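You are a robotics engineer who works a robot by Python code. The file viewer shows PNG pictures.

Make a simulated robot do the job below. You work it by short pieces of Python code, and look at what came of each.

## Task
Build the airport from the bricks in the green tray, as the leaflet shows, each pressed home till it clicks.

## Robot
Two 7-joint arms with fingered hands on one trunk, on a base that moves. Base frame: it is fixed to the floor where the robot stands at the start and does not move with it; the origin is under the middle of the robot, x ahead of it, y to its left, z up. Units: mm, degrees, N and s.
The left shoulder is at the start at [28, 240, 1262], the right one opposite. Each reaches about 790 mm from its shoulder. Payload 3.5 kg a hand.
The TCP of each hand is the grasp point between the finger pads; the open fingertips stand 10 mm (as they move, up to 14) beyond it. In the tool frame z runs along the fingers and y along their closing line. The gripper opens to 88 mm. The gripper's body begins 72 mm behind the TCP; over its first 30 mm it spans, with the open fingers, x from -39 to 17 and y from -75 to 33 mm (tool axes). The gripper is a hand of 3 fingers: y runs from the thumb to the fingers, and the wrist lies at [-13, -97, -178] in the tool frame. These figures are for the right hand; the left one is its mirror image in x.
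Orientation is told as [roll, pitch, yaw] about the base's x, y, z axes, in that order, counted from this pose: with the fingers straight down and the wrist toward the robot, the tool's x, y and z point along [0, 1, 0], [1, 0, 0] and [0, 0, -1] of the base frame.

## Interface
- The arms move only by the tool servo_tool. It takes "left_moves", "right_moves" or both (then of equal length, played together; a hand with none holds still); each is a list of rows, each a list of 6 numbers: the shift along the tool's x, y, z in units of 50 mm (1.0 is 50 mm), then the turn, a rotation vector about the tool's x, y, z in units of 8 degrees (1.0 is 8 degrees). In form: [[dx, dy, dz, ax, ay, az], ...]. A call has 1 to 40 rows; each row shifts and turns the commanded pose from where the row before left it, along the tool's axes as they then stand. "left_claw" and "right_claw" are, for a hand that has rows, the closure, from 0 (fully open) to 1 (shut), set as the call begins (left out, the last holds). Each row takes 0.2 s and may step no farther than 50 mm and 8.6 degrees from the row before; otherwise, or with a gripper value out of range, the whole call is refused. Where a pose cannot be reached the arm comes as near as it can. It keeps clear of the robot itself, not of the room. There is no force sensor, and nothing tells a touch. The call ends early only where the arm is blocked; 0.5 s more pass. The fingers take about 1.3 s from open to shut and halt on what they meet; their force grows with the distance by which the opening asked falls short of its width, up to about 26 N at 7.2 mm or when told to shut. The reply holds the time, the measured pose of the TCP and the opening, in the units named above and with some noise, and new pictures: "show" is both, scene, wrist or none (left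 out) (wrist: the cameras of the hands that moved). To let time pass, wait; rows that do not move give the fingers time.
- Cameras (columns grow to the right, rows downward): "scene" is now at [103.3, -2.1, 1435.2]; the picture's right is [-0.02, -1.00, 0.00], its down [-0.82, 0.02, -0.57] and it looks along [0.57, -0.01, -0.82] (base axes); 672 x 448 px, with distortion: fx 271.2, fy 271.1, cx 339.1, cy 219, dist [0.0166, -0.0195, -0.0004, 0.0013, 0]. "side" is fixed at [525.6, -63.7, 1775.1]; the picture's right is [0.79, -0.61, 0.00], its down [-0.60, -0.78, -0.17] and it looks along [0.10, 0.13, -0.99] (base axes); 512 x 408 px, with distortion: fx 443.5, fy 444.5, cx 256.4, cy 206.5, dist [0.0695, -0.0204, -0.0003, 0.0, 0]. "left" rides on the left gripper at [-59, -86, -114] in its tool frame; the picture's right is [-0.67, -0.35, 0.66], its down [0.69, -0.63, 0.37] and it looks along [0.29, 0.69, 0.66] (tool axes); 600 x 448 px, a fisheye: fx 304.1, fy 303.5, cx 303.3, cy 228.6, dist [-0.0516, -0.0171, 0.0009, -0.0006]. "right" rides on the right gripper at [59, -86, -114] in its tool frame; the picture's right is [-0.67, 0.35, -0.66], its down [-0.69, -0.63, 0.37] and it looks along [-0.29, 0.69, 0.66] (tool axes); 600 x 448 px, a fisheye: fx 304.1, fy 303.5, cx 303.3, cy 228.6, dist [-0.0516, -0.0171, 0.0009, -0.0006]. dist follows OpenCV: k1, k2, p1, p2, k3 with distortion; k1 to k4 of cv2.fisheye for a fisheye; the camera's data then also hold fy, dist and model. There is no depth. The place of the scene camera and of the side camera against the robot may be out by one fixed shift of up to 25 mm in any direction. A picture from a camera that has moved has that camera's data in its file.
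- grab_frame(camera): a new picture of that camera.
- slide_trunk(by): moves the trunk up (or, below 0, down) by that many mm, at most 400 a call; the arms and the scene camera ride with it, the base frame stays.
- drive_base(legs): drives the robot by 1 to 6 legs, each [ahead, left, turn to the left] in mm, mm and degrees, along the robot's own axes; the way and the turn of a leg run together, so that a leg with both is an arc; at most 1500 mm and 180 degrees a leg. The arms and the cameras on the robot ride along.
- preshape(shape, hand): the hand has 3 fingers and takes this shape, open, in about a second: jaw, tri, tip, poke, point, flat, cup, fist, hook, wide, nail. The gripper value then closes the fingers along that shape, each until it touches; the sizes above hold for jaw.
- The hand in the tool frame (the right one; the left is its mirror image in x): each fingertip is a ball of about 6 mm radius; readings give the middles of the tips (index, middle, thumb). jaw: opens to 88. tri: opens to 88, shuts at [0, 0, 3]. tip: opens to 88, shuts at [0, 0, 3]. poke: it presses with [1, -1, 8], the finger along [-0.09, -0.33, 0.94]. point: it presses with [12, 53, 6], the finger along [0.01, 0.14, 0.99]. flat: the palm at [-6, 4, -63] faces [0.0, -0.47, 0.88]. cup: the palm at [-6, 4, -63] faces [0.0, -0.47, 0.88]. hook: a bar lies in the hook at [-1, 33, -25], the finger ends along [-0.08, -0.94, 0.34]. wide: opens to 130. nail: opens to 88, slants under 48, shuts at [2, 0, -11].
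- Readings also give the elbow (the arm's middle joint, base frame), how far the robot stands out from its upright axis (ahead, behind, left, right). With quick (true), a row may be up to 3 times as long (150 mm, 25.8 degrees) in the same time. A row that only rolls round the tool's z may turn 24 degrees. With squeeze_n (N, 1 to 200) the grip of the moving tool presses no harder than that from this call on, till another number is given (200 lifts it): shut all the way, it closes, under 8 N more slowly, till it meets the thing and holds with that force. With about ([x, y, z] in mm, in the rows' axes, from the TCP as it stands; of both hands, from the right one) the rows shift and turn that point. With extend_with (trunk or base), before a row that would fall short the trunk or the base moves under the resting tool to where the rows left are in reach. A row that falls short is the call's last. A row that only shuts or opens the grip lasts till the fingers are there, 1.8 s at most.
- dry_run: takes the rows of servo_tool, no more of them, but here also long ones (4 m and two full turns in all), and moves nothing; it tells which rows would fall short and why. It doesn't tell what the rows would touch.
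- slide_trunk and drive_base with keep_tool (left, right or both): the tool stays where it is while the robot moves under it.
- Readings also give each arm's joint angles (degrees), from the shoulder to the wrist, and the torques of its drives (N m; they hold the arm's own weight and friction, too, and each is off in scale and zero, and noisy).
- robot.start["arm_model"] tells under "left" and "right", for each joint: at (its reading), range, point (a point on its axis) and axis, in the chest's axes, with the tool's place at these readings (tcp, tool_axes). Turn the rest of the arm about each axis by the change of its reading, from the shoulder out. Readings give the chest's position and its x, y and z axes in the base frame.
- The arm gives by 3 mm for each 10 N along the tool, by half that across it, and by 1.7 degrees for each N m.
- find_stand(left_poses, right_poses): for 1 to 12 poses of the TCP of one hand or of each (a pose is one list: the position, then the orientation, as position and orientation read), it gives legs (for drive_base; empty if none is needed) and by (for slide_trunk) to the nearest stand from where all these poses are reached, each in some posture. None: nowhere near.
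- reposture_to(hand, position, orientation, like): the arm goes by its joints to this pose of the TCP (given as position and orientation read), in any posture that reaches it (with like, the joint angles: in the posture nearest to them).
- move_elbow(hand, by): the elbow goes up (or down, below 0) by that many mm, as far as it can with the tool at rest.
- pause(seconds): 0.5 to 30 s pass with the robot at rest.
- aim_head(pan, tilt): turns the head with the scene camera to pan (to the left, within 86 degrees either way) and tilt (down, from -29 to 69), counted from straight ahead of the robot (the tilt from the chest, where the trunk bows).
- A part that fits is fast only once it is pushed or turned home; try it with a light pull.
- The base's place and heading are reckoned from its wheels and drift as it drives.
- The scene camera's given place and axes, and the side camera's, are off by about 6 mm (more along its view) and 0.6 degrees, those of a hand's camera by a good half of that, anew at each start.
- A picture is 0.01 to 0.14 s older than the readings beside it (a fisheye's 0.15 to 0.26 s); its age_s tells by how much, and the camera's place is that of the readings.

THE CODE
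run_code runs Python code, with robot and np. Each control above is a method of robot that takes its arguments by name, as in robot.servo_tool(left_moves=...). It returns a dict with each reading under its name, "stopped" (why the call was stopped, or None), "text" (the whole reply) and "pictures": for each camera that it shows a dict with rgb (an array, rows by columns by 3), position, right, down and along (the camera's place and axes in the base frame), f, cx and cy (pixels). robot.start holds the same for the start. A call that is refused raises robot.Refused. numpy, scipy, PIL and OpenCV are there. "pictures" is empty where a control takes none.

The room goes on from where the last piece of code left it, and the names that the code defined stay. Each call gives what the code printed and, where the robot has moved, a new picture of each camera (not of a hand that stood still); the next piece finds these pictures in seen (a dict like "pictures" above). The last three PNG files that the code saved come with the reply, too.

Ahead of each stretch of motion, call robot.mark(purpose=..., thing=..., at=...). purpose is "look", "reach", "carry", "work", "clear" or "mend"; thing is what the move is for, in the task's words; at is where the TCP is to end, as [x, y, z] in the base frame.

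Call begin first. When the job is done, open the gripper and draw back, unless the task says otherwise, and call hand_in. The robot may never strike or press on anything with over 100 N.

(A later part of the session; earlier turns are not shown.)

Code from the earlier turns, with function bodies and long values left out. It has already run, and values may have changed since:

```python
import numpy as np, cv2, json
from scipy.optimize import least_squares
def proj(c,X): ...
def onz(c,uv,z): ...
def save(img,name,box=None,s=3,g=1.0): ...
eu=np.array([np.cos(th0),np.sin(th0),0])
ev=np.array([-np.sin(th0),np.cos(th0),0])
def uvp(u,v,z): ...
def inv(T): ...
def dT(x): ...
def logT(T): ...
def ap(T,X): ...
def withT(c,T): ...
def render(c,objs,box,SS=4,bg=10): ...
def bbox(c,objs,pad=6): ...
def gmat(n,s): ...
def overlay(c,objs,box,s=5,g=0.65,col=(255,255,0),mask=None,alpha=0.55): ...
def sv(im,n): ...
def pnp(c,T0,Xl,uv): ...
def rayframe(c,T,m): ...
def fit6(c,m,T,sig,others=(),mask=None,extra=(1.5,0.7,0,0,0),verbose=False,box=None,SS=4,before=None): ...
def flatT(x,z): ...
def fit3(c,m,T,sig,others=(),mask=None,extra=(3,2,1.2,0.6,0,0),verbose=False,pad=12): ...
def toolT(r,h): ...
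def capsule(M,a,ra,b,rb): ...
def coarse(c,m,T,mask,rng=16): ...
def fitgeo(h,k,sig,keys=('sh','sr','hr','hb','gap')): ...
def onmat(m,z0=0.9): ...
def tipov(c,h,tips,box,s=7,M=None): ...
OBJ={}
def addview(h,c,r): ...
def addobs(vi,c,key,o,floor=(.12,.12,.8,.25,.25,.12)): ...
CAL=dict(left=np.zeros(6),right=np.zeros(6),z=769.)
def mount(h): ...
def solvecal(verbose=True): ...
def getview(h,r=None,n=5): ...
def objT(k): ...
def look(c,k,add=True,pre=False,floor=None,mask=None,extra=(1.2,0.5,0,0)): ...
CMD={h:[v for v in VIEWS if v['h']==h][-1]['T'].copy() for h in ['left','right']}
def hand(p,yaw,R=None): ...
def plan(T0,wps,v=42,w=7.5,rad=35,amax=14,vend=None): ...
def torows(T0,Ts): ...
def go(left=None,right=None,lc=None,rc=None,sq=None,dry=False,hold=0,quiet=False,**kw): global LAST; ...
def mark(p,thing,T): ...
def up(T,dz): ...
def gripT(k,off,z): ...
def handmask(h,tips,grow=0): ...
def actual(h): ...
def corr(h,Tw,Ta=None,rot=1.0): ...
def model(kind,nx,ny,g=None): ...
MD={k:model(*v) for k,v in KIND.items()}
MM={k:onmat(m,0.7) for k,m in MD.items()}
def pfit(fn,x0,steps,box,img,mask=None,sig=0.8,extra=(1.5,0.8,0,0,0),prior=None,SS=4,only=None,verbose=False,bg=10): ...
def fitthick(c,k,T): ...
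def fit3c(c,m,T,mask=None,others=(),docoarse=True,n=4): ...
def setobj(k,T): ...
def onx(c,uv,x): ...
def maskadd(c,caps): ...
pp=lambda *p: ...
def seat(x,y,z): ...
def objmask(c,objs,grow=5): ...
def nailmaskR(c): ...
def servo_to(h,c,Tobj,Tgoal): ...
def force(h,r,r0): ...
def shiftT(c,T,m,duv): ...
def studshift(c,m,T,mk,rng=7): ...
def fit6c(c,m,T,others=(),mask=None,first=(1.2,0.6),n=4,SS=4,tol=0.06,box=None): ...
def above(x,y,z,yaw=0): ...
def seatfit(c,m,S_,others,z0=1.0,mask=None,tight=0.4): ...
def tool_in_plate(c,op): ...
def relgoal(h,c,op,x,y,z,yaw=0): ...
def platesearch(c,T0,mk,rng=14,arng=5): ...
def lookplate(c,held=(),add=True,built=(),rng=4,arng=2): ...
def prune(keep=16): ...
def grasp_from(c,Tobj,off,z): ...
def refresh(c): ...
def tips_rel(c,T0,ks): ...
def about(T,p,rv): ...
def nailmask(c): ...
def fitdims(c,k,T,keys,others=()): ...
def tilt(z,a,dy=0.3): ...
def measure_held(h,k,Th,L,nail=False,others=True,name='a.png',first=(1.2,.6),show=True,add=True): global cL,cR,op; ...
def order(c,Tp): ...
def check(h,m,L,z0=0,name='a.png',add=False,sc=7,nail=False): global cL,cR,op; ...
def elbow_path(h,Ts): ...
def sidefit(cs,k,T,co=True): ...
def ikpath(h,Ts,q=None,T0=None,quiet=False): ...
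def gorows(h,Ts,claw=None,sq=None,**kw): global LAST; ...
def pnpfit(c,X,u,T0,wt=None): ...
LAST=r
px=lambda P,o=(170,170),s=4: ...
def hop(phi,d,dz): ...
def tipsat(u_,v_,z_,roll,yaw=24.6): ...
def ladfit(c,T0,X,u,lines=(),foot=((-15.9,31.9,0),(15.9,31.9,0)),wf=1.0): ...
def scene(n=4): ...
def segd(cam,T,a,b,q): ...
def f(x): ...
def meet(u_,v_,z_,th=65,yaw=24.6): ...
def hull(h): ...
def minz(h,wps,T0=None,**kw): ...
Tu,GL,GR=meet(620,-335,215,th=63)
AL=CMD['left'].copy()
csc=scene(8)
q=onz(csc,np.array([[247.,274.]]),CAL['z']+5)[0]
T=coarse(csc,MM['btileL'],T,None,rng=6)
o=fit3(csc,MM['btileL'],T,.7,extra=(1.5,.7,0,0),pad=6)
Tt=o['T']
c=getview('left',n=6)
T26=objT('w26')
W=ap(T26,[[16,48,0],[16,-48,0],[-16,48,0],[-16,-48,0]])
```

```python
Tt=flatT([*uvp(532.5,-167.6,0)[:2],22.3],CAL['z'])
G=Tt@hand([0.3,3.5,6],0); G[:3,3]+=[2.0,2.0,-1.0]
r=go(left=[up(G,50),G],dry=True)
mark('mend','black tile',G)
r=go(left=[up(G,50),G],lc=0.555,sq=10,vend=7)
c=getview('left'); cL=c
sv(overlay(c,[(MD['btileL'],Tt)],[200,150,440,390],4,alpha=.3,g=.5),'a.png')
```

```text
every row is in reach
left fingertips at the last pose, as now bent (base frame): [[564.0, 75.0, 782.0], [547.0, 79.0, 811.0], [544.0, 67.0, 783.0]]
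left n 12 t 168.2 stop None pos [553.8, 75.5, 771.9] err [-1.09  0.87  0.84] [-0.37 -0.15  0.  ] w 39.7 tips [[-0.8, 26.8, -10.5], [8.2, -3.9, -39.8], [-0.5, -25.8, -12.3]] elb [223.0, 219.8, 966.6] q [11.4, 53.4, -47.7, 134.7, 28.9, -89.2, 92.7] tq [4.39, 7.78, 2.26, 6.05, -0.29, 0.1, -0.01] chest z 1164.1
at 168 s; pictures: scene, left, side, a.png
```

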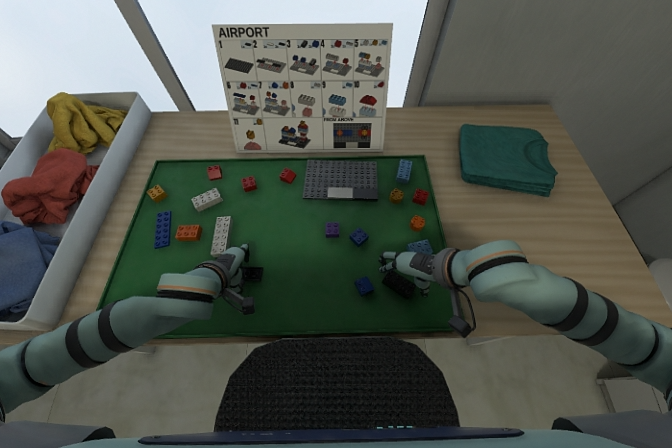

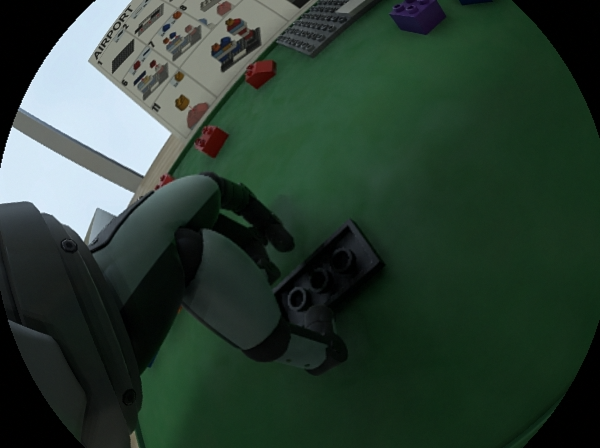

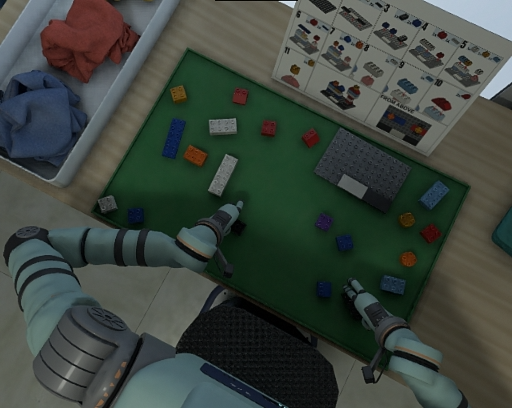

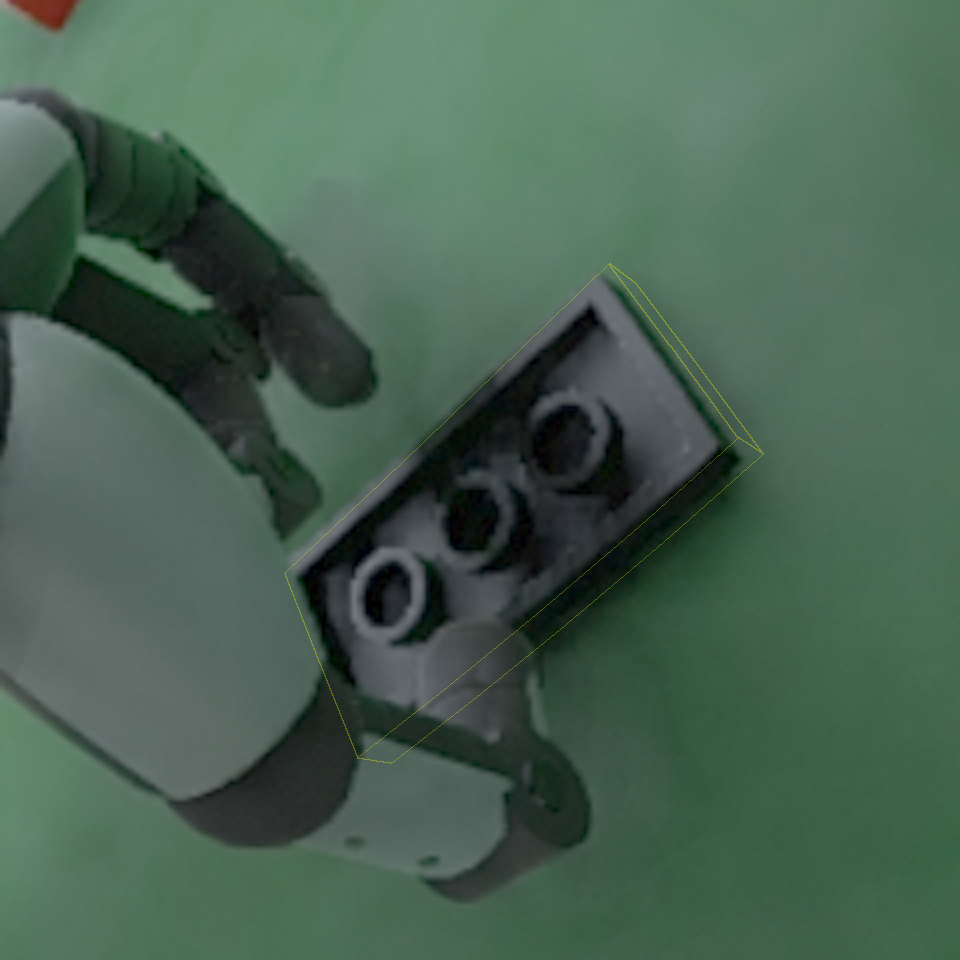

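```python
Tt=Tt@dT([0,2.0,0,0,0,0])
G=grasp_from(cL,Tt,(0.3,3.8),-5.6); G[2,3]=760.3; r0=LAST
mark('mend','black tile',G)
r=go(left=[G],v=6,amax=4); print(force('left',r,r0))
r=gorows('left',[G],claw=0.685,sq=5)
Tgoal=flatT([*uvp(607,-195,0)[:2],27.0],CAL['z']); G2=Tgoal@inv(Tt)@G
mark('mend','black tile',G2)
r=go(left=[G2],v=14,amax=6); print(force('left',r,r0))
c=getview('left'); cL=c
sv(overlay(c,[(MD['btileL'],Tgoal)],[200,150,440,390],4,alpha=.3,g=.5),'a.png')
```

```text
left n 3 t 169.2 stop None pos [550.3, 73.8, 761.2] err [-1.56 -0.67  0.9 ] [-0.33 -0.26  0.08] w 40.3 tips [[-0.8, 26.8, -10.5], [8.2, -3.9, -39.8], [-0.5, -25.8, -12.3]] elb [225.1, 217.0, 963.4] q [10.6, 52.9, -48.7, 133.3, 26.5, -87.9, 92.4] tq [3.39, 7.23, 1.6, 5.38, 0.01, 0.3, -0.02] chest z 1164.2
[-0.43  1.21  3.42]
left t 170.3 stop None pos [549.9, 73.4, 760.7] err [-1.96 -1.07  0.4 ] w 28.6 tips [[-1.5, 17.7, -11.8], [7.7, -3.4, -41.8], [-0.6, -21.3, -12.0]] tq [3.99, 7.49, 2.16, 5.41, -0.3, 0.01, -0.01]
left n 8 t 172.4 stop None pos [629.5, 77.0, 761.4] err [-1.99 -1.6   1.1 ] [-0.09  0.17 -0.22] w 28.4 tips [[-1.0, 20.7, -10.7], [8.2, -2.8, -40.2], [-0.6, -19.8, -11.8]] elb [296.6, 197.9, 937.4] q [21.0, 41.9, -46.7, 121.0, 33.4, -94.3, 92.4] tq [5.65, 5.4, 1.93, 4.35, 0.0, 0.25, -0.05] chest z 1164.1
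[-3.58  2.03  5.62]
at 172 s; pictures: scene, left, side, a.png
```

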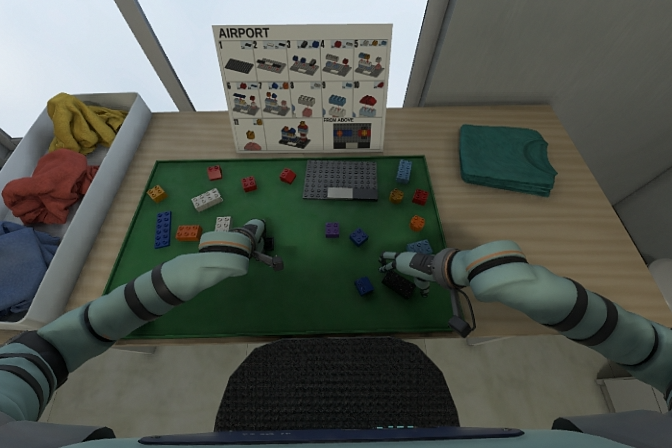

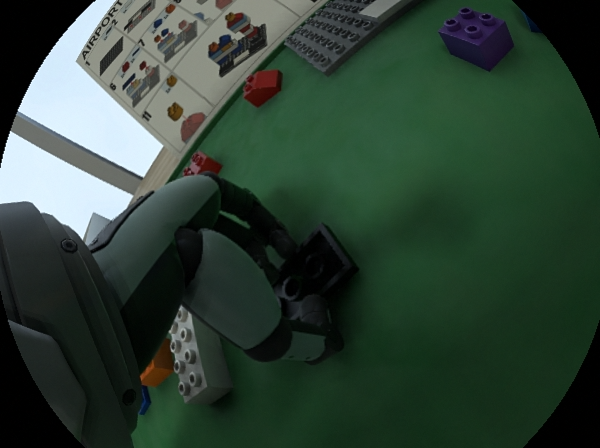

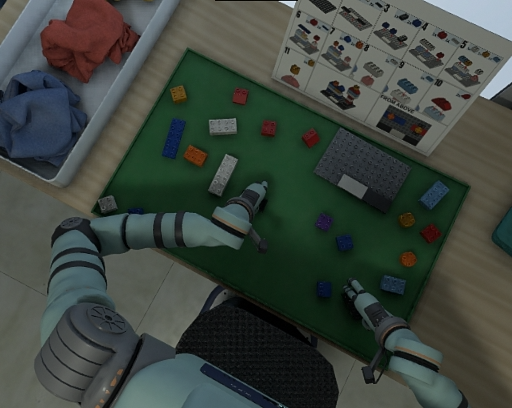

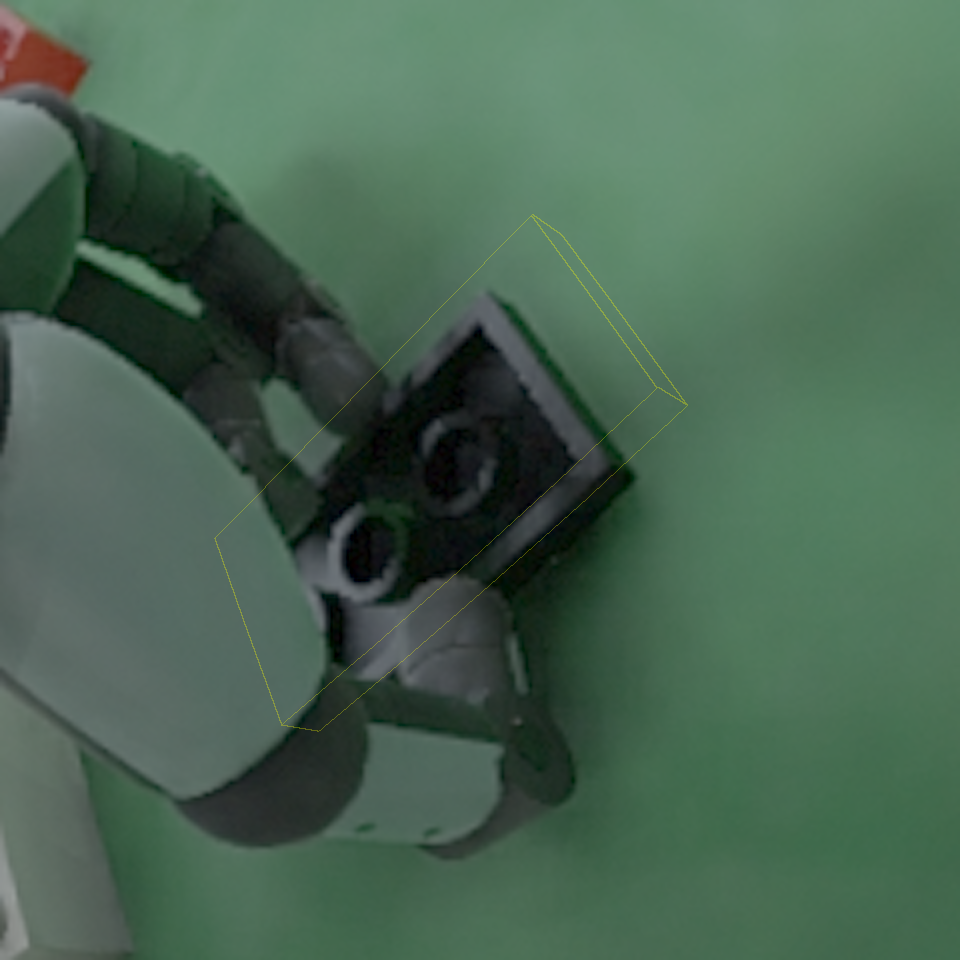

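```python
X5=np.array([[15.9,-31.9,6.4],[-15.9,-31.9,6.4],[0,-16,6.4],[0,0,6.4]])
u=px([[488,292],[615,461],[457,460],[367,550]],(200,150))
s=least_squares(lambda x:(proj(cL,ap(flatT(x,CAL['z']),X5))-u).ravel(),[630,80,27]); print(s.x,s.fun.round(1))
Tt=flatT(s.x,CAL['z']); print('uv',Tt[:3,3]@eu,Tt[:3,3]@ev,'tips in tile',ap(inv(Tt)@cL['tool'],LAST['left_fingertips']))
o=fit3c(cL,MM['w26'],objT('w26'),docoarse=False); print(logT(o['T']),OBJ['w26'],o['rms'])
o=fit6c(cL,MM['purple'],objT('purple')); print(logT(o['T']),OBJ['purple'],o['rms'])
sv(overlay(cL,[(MD['btileL'],Tt)],[200,150,440,390],4,alpha=.3,g=.5),'a.png')
```

```text
[624.73  81.5   29.57] [-0.2 -1.4  0.   0.2 -0.4  0.7  0.5  0.3]
uv 601.9570667304026 -185.95637567841413 tips in tile [[ 23.18  -8.35   5.25]
 [  0.26   1.81  34.88]
 [-17.24  -5.98   6.49]]
[607.41 171.21 766.06   0.     0.   -62.26] [606.28 171.83 -62.38] 4.973862249812751
[726.09 -57.99 765.51  -0.26  -0.08  24.68] [724.54 -57.28  24.6 ] 3.0747653717249
at 172 s; pictures: a.png
```

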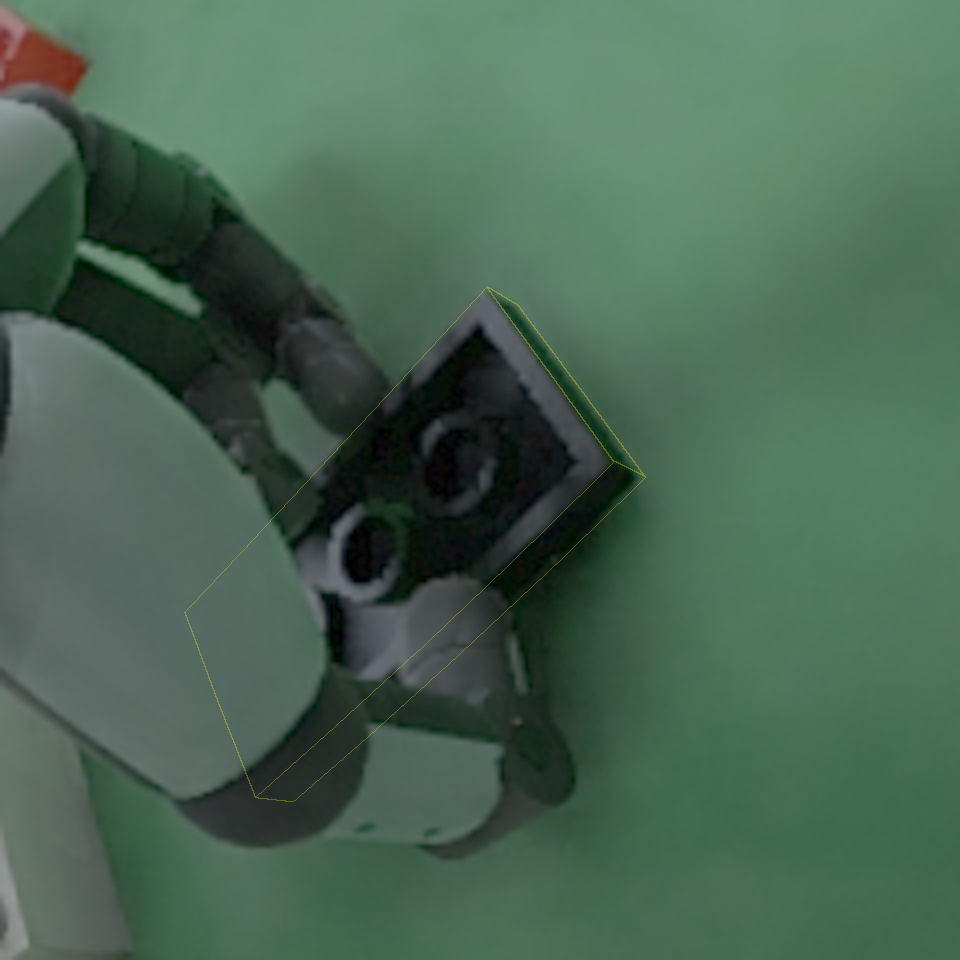

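```python
G=CMD['left'].copy(); G[2,3]=758.2; r0=LAST
mark('mend','black tile',G)
r=gorows('left',[G]); print(force('left',r,r0))
r=gorows('left',[G]*5,claw=0.84,sq=11)
c=getview('left',n=3); cL=c
save(c['rgb'],'a.png',[200,150,440,390],4,0.5)
```

```text
left t 173.1 stop None pos [629.3, 76.6, 761.3] err [-2.19 -2.    3.1 ] w 25.8 tips [[-1.8, 17.7, -11.2], [8.3, -2.8, -43.0], [-0.6, -19.5, -11.8]] tq [4.92, 5.9, 1.26, 3.17, 0.08, 0.21, -0.07]
[-1.31 -0.11  3.98]
left t 174.8 stop None pos [629.9, 76.5, 762.0] err [-1.59 -2.1   3.8 ] w 8.9 tips [[-3.6, 7.9, -12.6], [6.7, -2.6, -46.3], [-2.4, -11.3, -12.3]] tq [3.78, 6.35, 1.01, 2.25, 0.36, 0.03, -0.11]
at 175 s; pictures: scene, left, side, a.png
```

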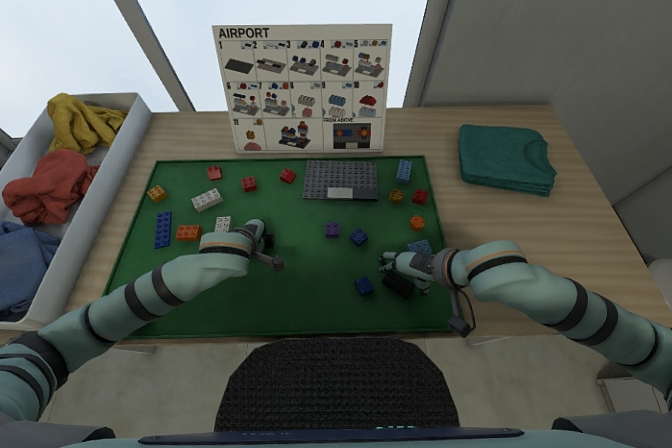

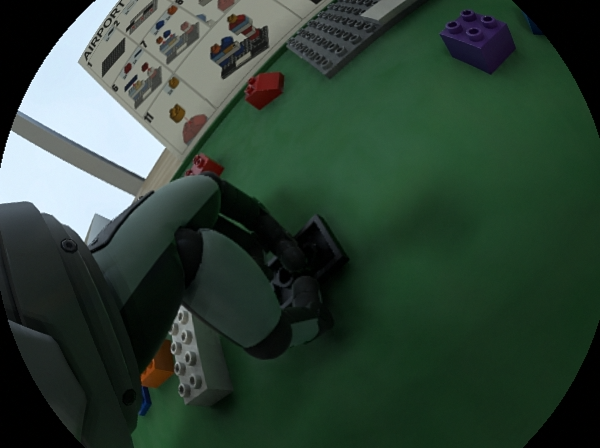

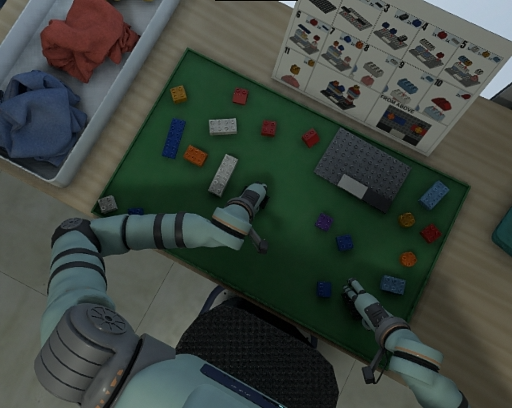

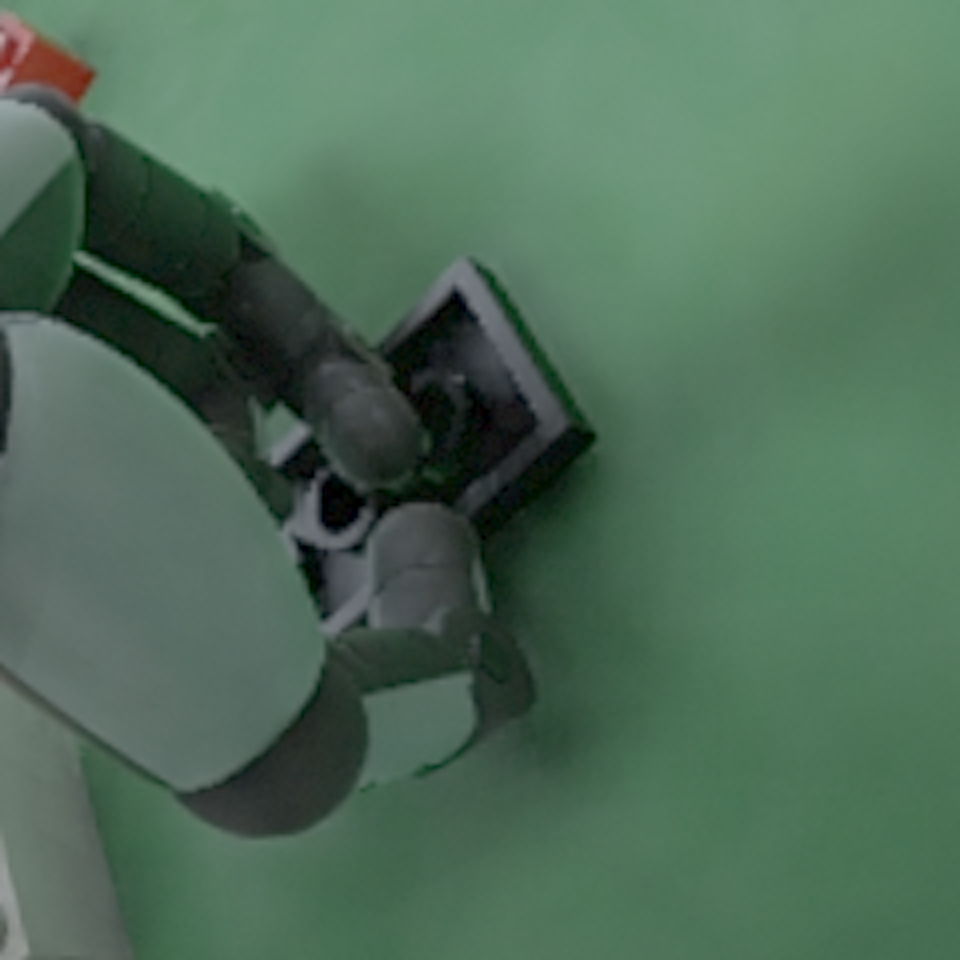

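```python
X5=np.array([[15.9,-31.9,6.4],[-15.9,-31.9,6.4],[0,0,6.4]])
u=px([[468,258],[574,423],[333,508]],(200,150))
s=least_squares(lambda x:(proj(cL,ap(flatT(x,CAL['z']-2),X5))-u).ravel(),[630,80,27]); print(s.x,s.fun.round(1))
Tt=flatT(s.x,CAL['z']); print('uv',Tt[:3,3]@eu,Tt[:3,3]@ev,'tips in tile',ap(inv(Tt)@cL['tool'],LAST['left_fingertips']))
G=grasp_from(cL,Tt,(0.3,0.0),-5.6); G[2,3]=758.3; r0=LAST
mark('mend','black tile',G)
S0=CMD['left'].copy()
r=gorows('left',[up(S0,9),up(G,11),up(G,10),up(G,6),up(G,2),G],claw=0.555,sq=11)
c=getview('left',n=3); cL=c
sv(overlay(c,[(MD['btileL'],up(Tt,-2))],[200,150,440,390],4,alpha=.3,g=.5),'a.png')
print('tips in tile',ap(inv(Tt)@cL['tool'],LAST['left_fingertips']))
```

```text
[633.75  88.62  27.31] [-1.2  0.2 -1.   0.8  2.8 -0.9]
uv 613.1253953252628 -183.23884720225607 tips in tile [[ -0.36 -12.31   8.2 ]
 [-11.05  -2.16  41.88]
 [-19.55 -10.96   7.75]]
left t 176.3 stop None pos [634.2, 87.9, 760.7] err [-0.85 -2.17  2.4 ] w 39.6 tips [[-1.4, 26.6, -10.5], [8.2, -3.6, -39.9], [-1.0, -26.1, -10.7]] tq [5.55, 4.98, 1.72, 3.97, 0.09, 0.36, -0.06]
tips in tile [[ 26.8   -3.05   5.94]
 [ -3.32   6.59  35.4 ]
 [-25.9   -2.76   6.31]]
at 176 s; pictures: scene, left, side, a.png
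```

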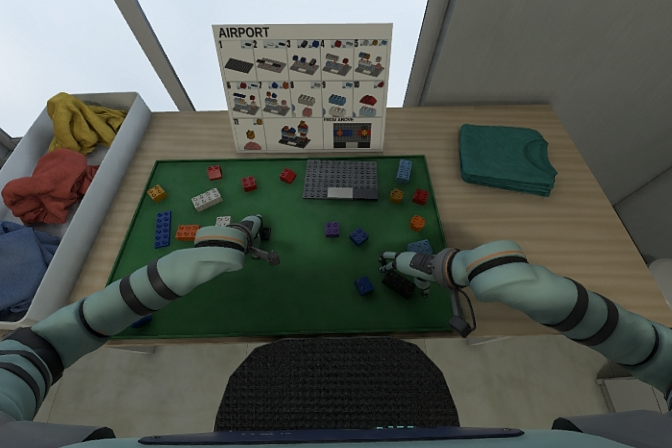

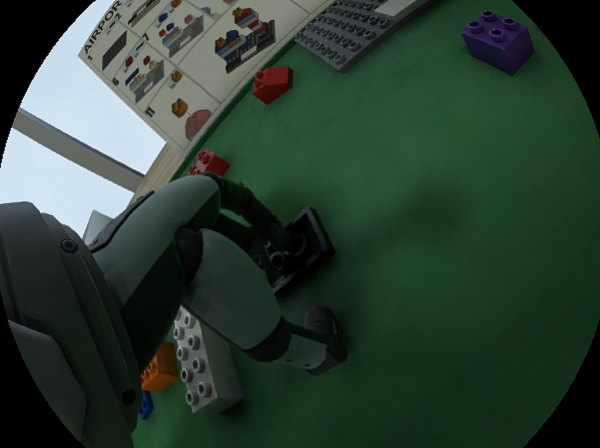

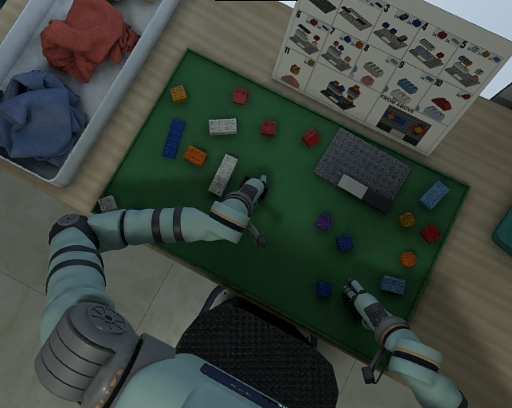

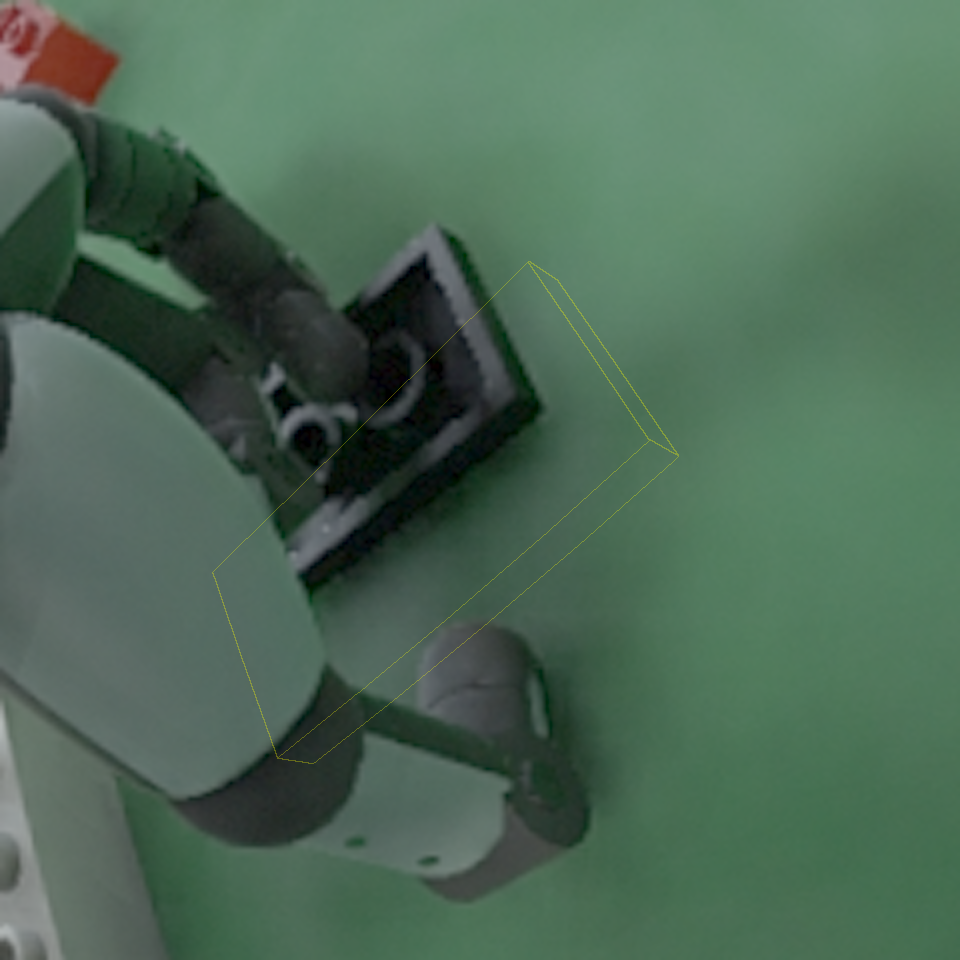

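```python
S0=CMD['left'].copy(); mark('mend','black tile',up(S0,24))
r=gorows('left',[up(S0,4),up(S0,11),up(S0,19),up(S0,24),up(S0,24)])
c=getview('left',n=3); cL=c
save(c['rgb'],'a.png',[200,150,440,390],4,0.5)
```

```text
left t 177.5 stop None pos [633.4, 88.4, 782.9] err [-1.65 -1.67  0.6 ] w 39.4 tips [[-1.7, 25.9, -10.1], [8.2, -3.6, -39.9], [-0.2, -26.0, -11.9]] tq [6.64, 5.92, 2.72, 5.5, -0.37, 0.1, -0.03]
at 178 s; pictures: scene, left, side, a.png
```

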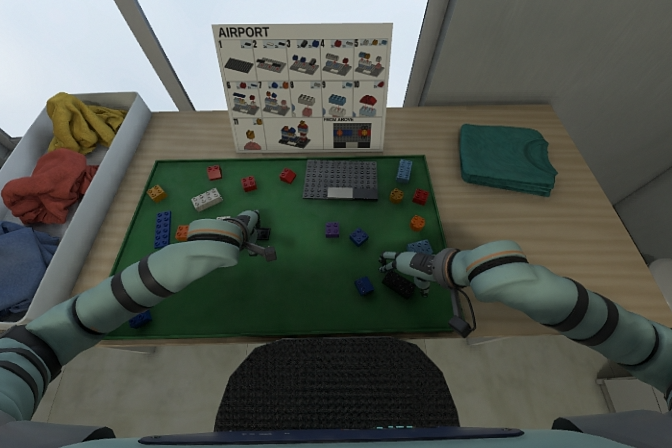

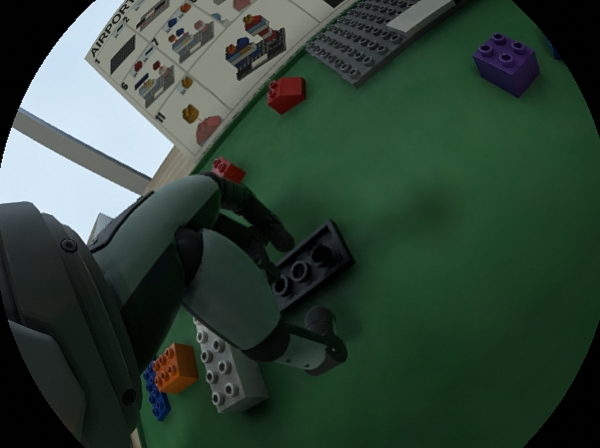

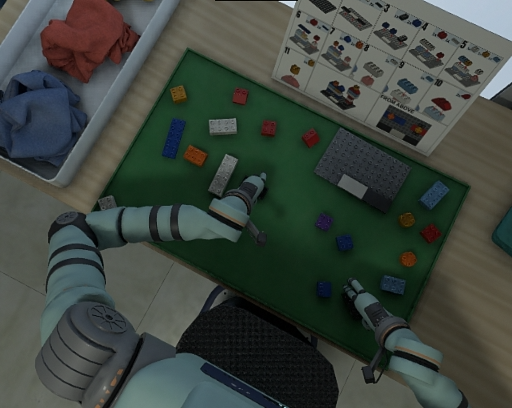

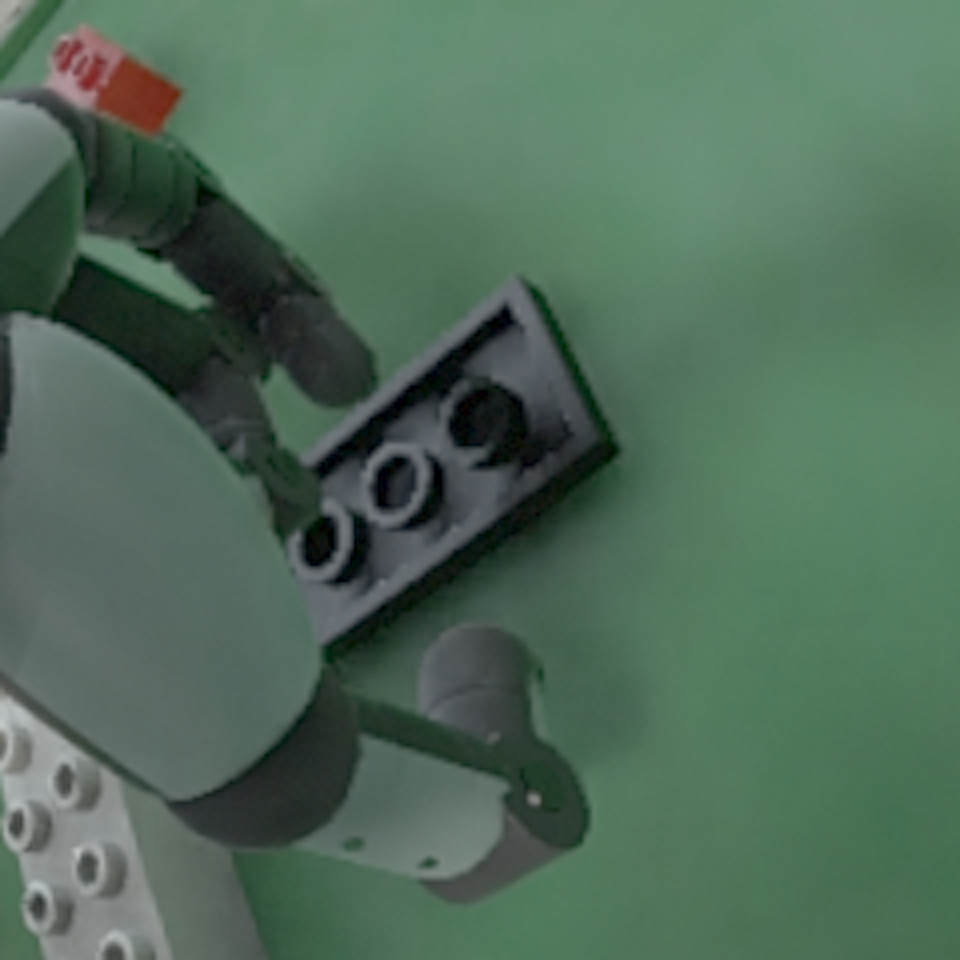

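```python
X5=np.array([[15.9,-31.9,6.4],[-15.9,-31.9,6.4],[0,-16,6.4],[0,0,6.4],[0,16,6.4]])
u=px([[518,275],[603,440],[483,417],[396,485],[319,542]],(200,150))
s=least_squares(lambda x:(proj(cL,ap(flatT(x,CAL['z']-1.5),X5))-u).ravel(),[650,100,20]); print(s.x,s.fun.round(1))
Tt=flatT(s.x,CAL['z']); print('uv',Tt[:3,3]@eu,Tt[:3,3]@ev,'tips in tile',ap(inv(Tt)@cL['tool'],LAST['left_fingertips']))
G=grasp_from(cL,Tt,(0.0,1.0),-5.6); G[2,3]=758.3; r0=LAST
mark('mend','black tile',G)
r=go(left=[up(G,20),G],v=12,amax=6,vend=3,rad=6); print(force('left',r,r0))
c=getview('left',n=3); cL=c
sv(overlay(c,[(MD['btileL'],up(Tt,-1.5))],[200,150,440,390],4,alpha=.3,g=.5),'a.png')
print('tips in tile',ap(inv(Tt)@cL['tool'],LAST['left_fingertips']))
```

```text
[647.49 108.58  21.97] [ 0.1  0.4 -0.4 -0.1 -1.7  0.8  0.7 -0.5  2.  -0.4]
uv 633.9203248365801 -170.81766177194694 tips in tile [[  5.46 -12.48  26.87]
 [-24.64  -5.33  56.85]
 [-46.33 -15.88  29.02]]
left n 7 t 179.2 stop None pos [646.8, 109.3, 761.6] err [-1.97 -1.68  3.3 ] [-0.07 -0.13  0.33] w 40.3 tips [[-0.9, 26.0, -10.4], [8.2, -3.6, -39.9], [-0.2, -26.0, -11.9]] elb [296.4, 221.0, 959.2] q [24.3, 47.0, -45.9, 116.5, 36.3, -82.8, 84.0] tq [5.41, 5.96, 1.6, 3.08, 0.16, 0.07, -0.06] chest z 1165.8
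[-2.36  0.65  7.91]
tips in tile [[ 26.27   0.2    5.7 ]
 [ -3.41   9.12  35.17]
 [-25.73   0.56   7.16]]
at 179 s; pictures: scene, left, side, a.png
```

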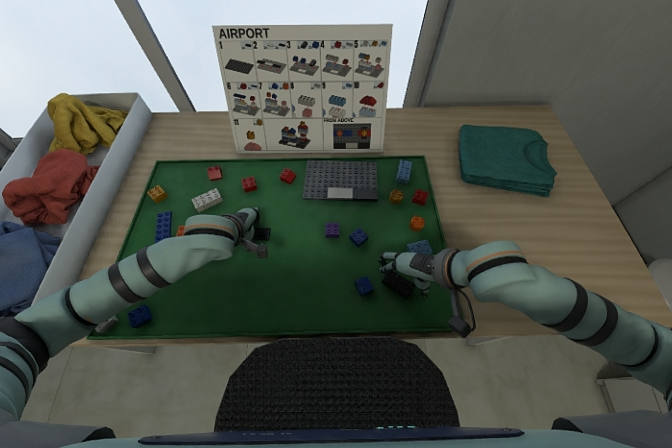

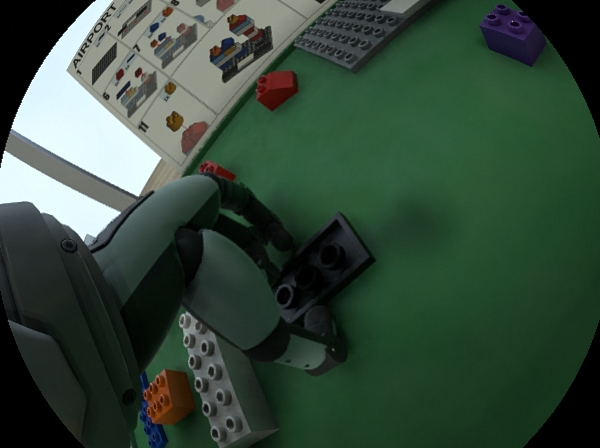

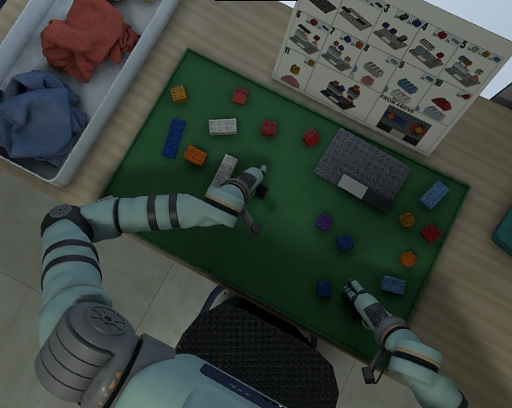

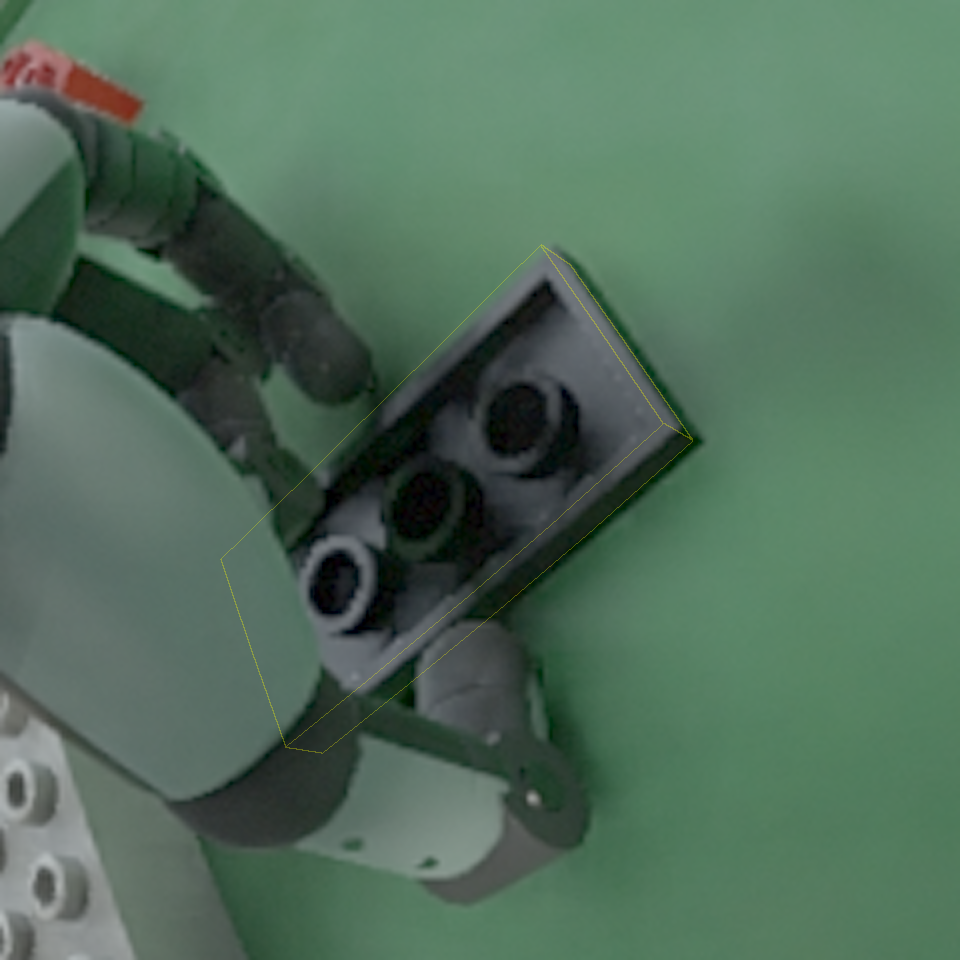

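```python
G=CMD['left'].copy(); mark('mend','black tile',G)
r=gorows('left',[G]*5,claw=0.80,sq=11)
c=getview('left',n=3); cL=c
save(c['rgb'],'a.png',[200,150,440,390],4,0.5)
```

```text
left t 180.7 stop None pos [647.2, 110.6, 760.1] err [-1.57 -0.38  1.8 ] w 22.0 tips [[-2.4, 16.1, -11.5], [6.9, -2.8, -48.8], [-2.3, -16.4, -11.5]] tq [5.87, 7.15, 2.06, 3.82, 0.07, 0.11, -0.04]
at 181 s; pictures: scene, left, side, a.png
```

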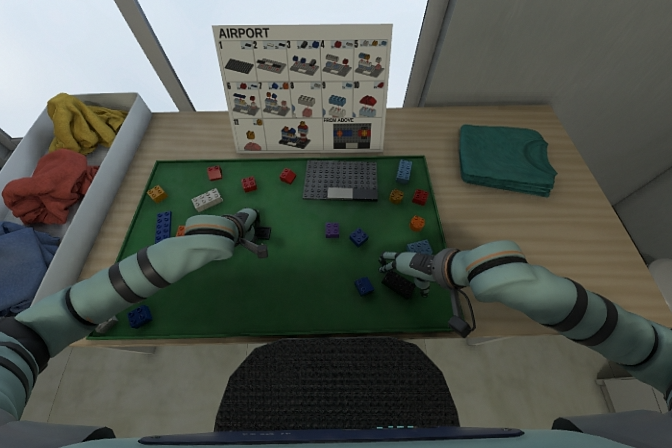

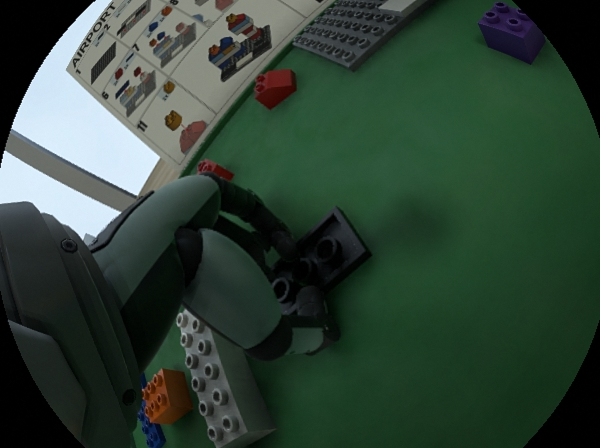

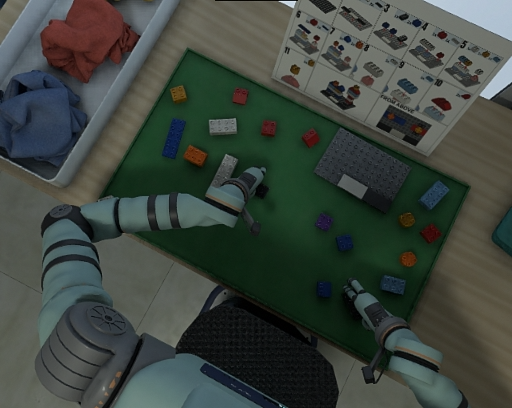

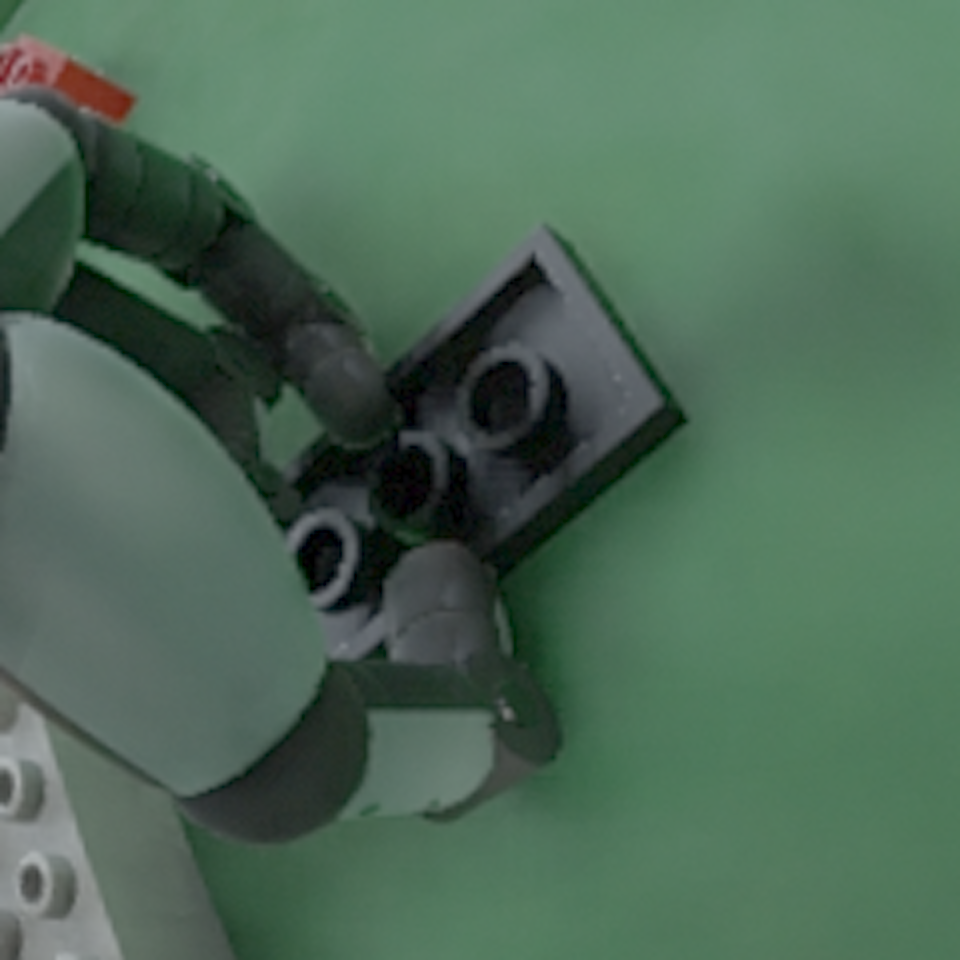

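```python
S0=CMD['left'].copy(); mark('mend','black tile',up(S0,9))
r=gorows('left',[up(S0,3),up(S0,6),up(S0,9),up(S0,9)])
c=getview('left',n=3); cL=c
save(c['rgb'],'a.png',[200,150,440,390],4,0.5)
```

```text
left t 181.7 stop None pos [646.7, 110.7, 767.9] err [-2.07 -0.28  0.6 ] w 20.8 tips [[-2.2, 16.0, -10.5], [7.9, -2.7, -49.5], [-2.3, -16.4, -11.5]] tq [7.27, 7.41, 3.22, 5.66, -0.24, 0.1, 0.02]
at 182 s; pictures: scene, left, side, a.png
```

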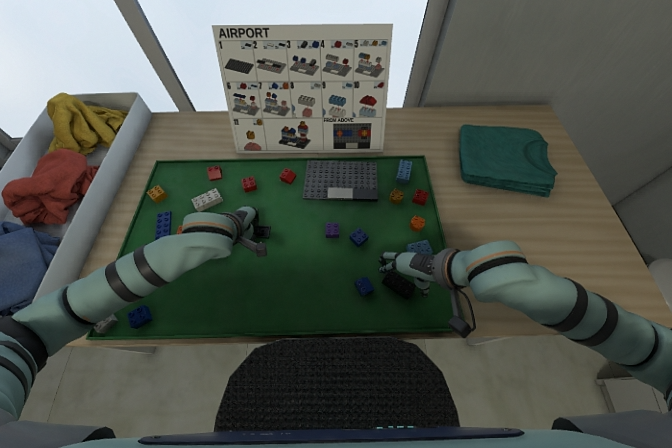

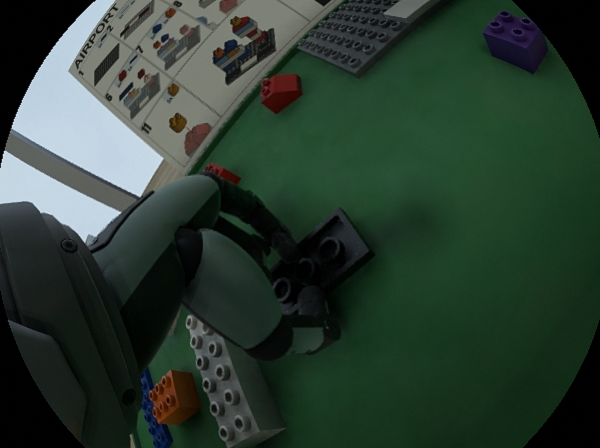

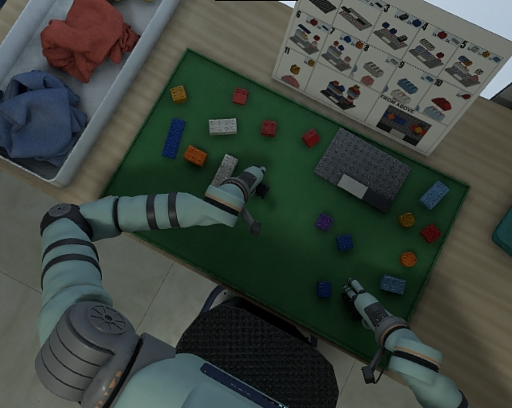

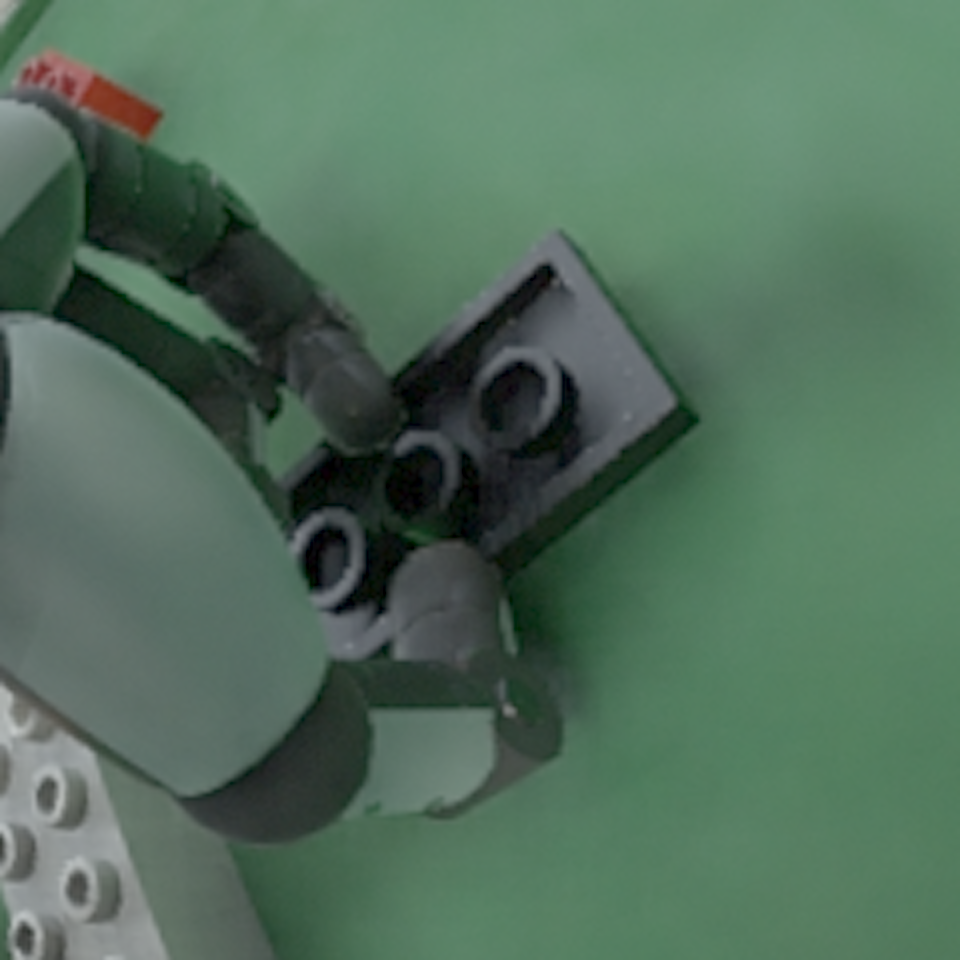

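```python
c0=getview('left',n=6)
r=robot.pause(seconds=1.5); LAST=r; print(r['left_width'],r['left_fingertips'])
c=getview('left',n=6); cL=c
b=[255,195,390,340]; A_=c0['rgb'][b[1]:b[3],b[0]:b[2]]; B_=c['rgb'][b[1]:b[3],b[0]:b[2]]
save(np.hstack([A_,B_]),'a.png',None,5,0.5); print(np.abs(A_-B_).mean(),np.abs(A_-B_).max())
```

```text
20.8 [[-2.2, 16.0, -10.5], [7.9, -2.7, -49.5], [-2.3, -16.4, -11.5]]
0.9523826 20.000002
at 183 s; pictures: scene, side, a.png
```

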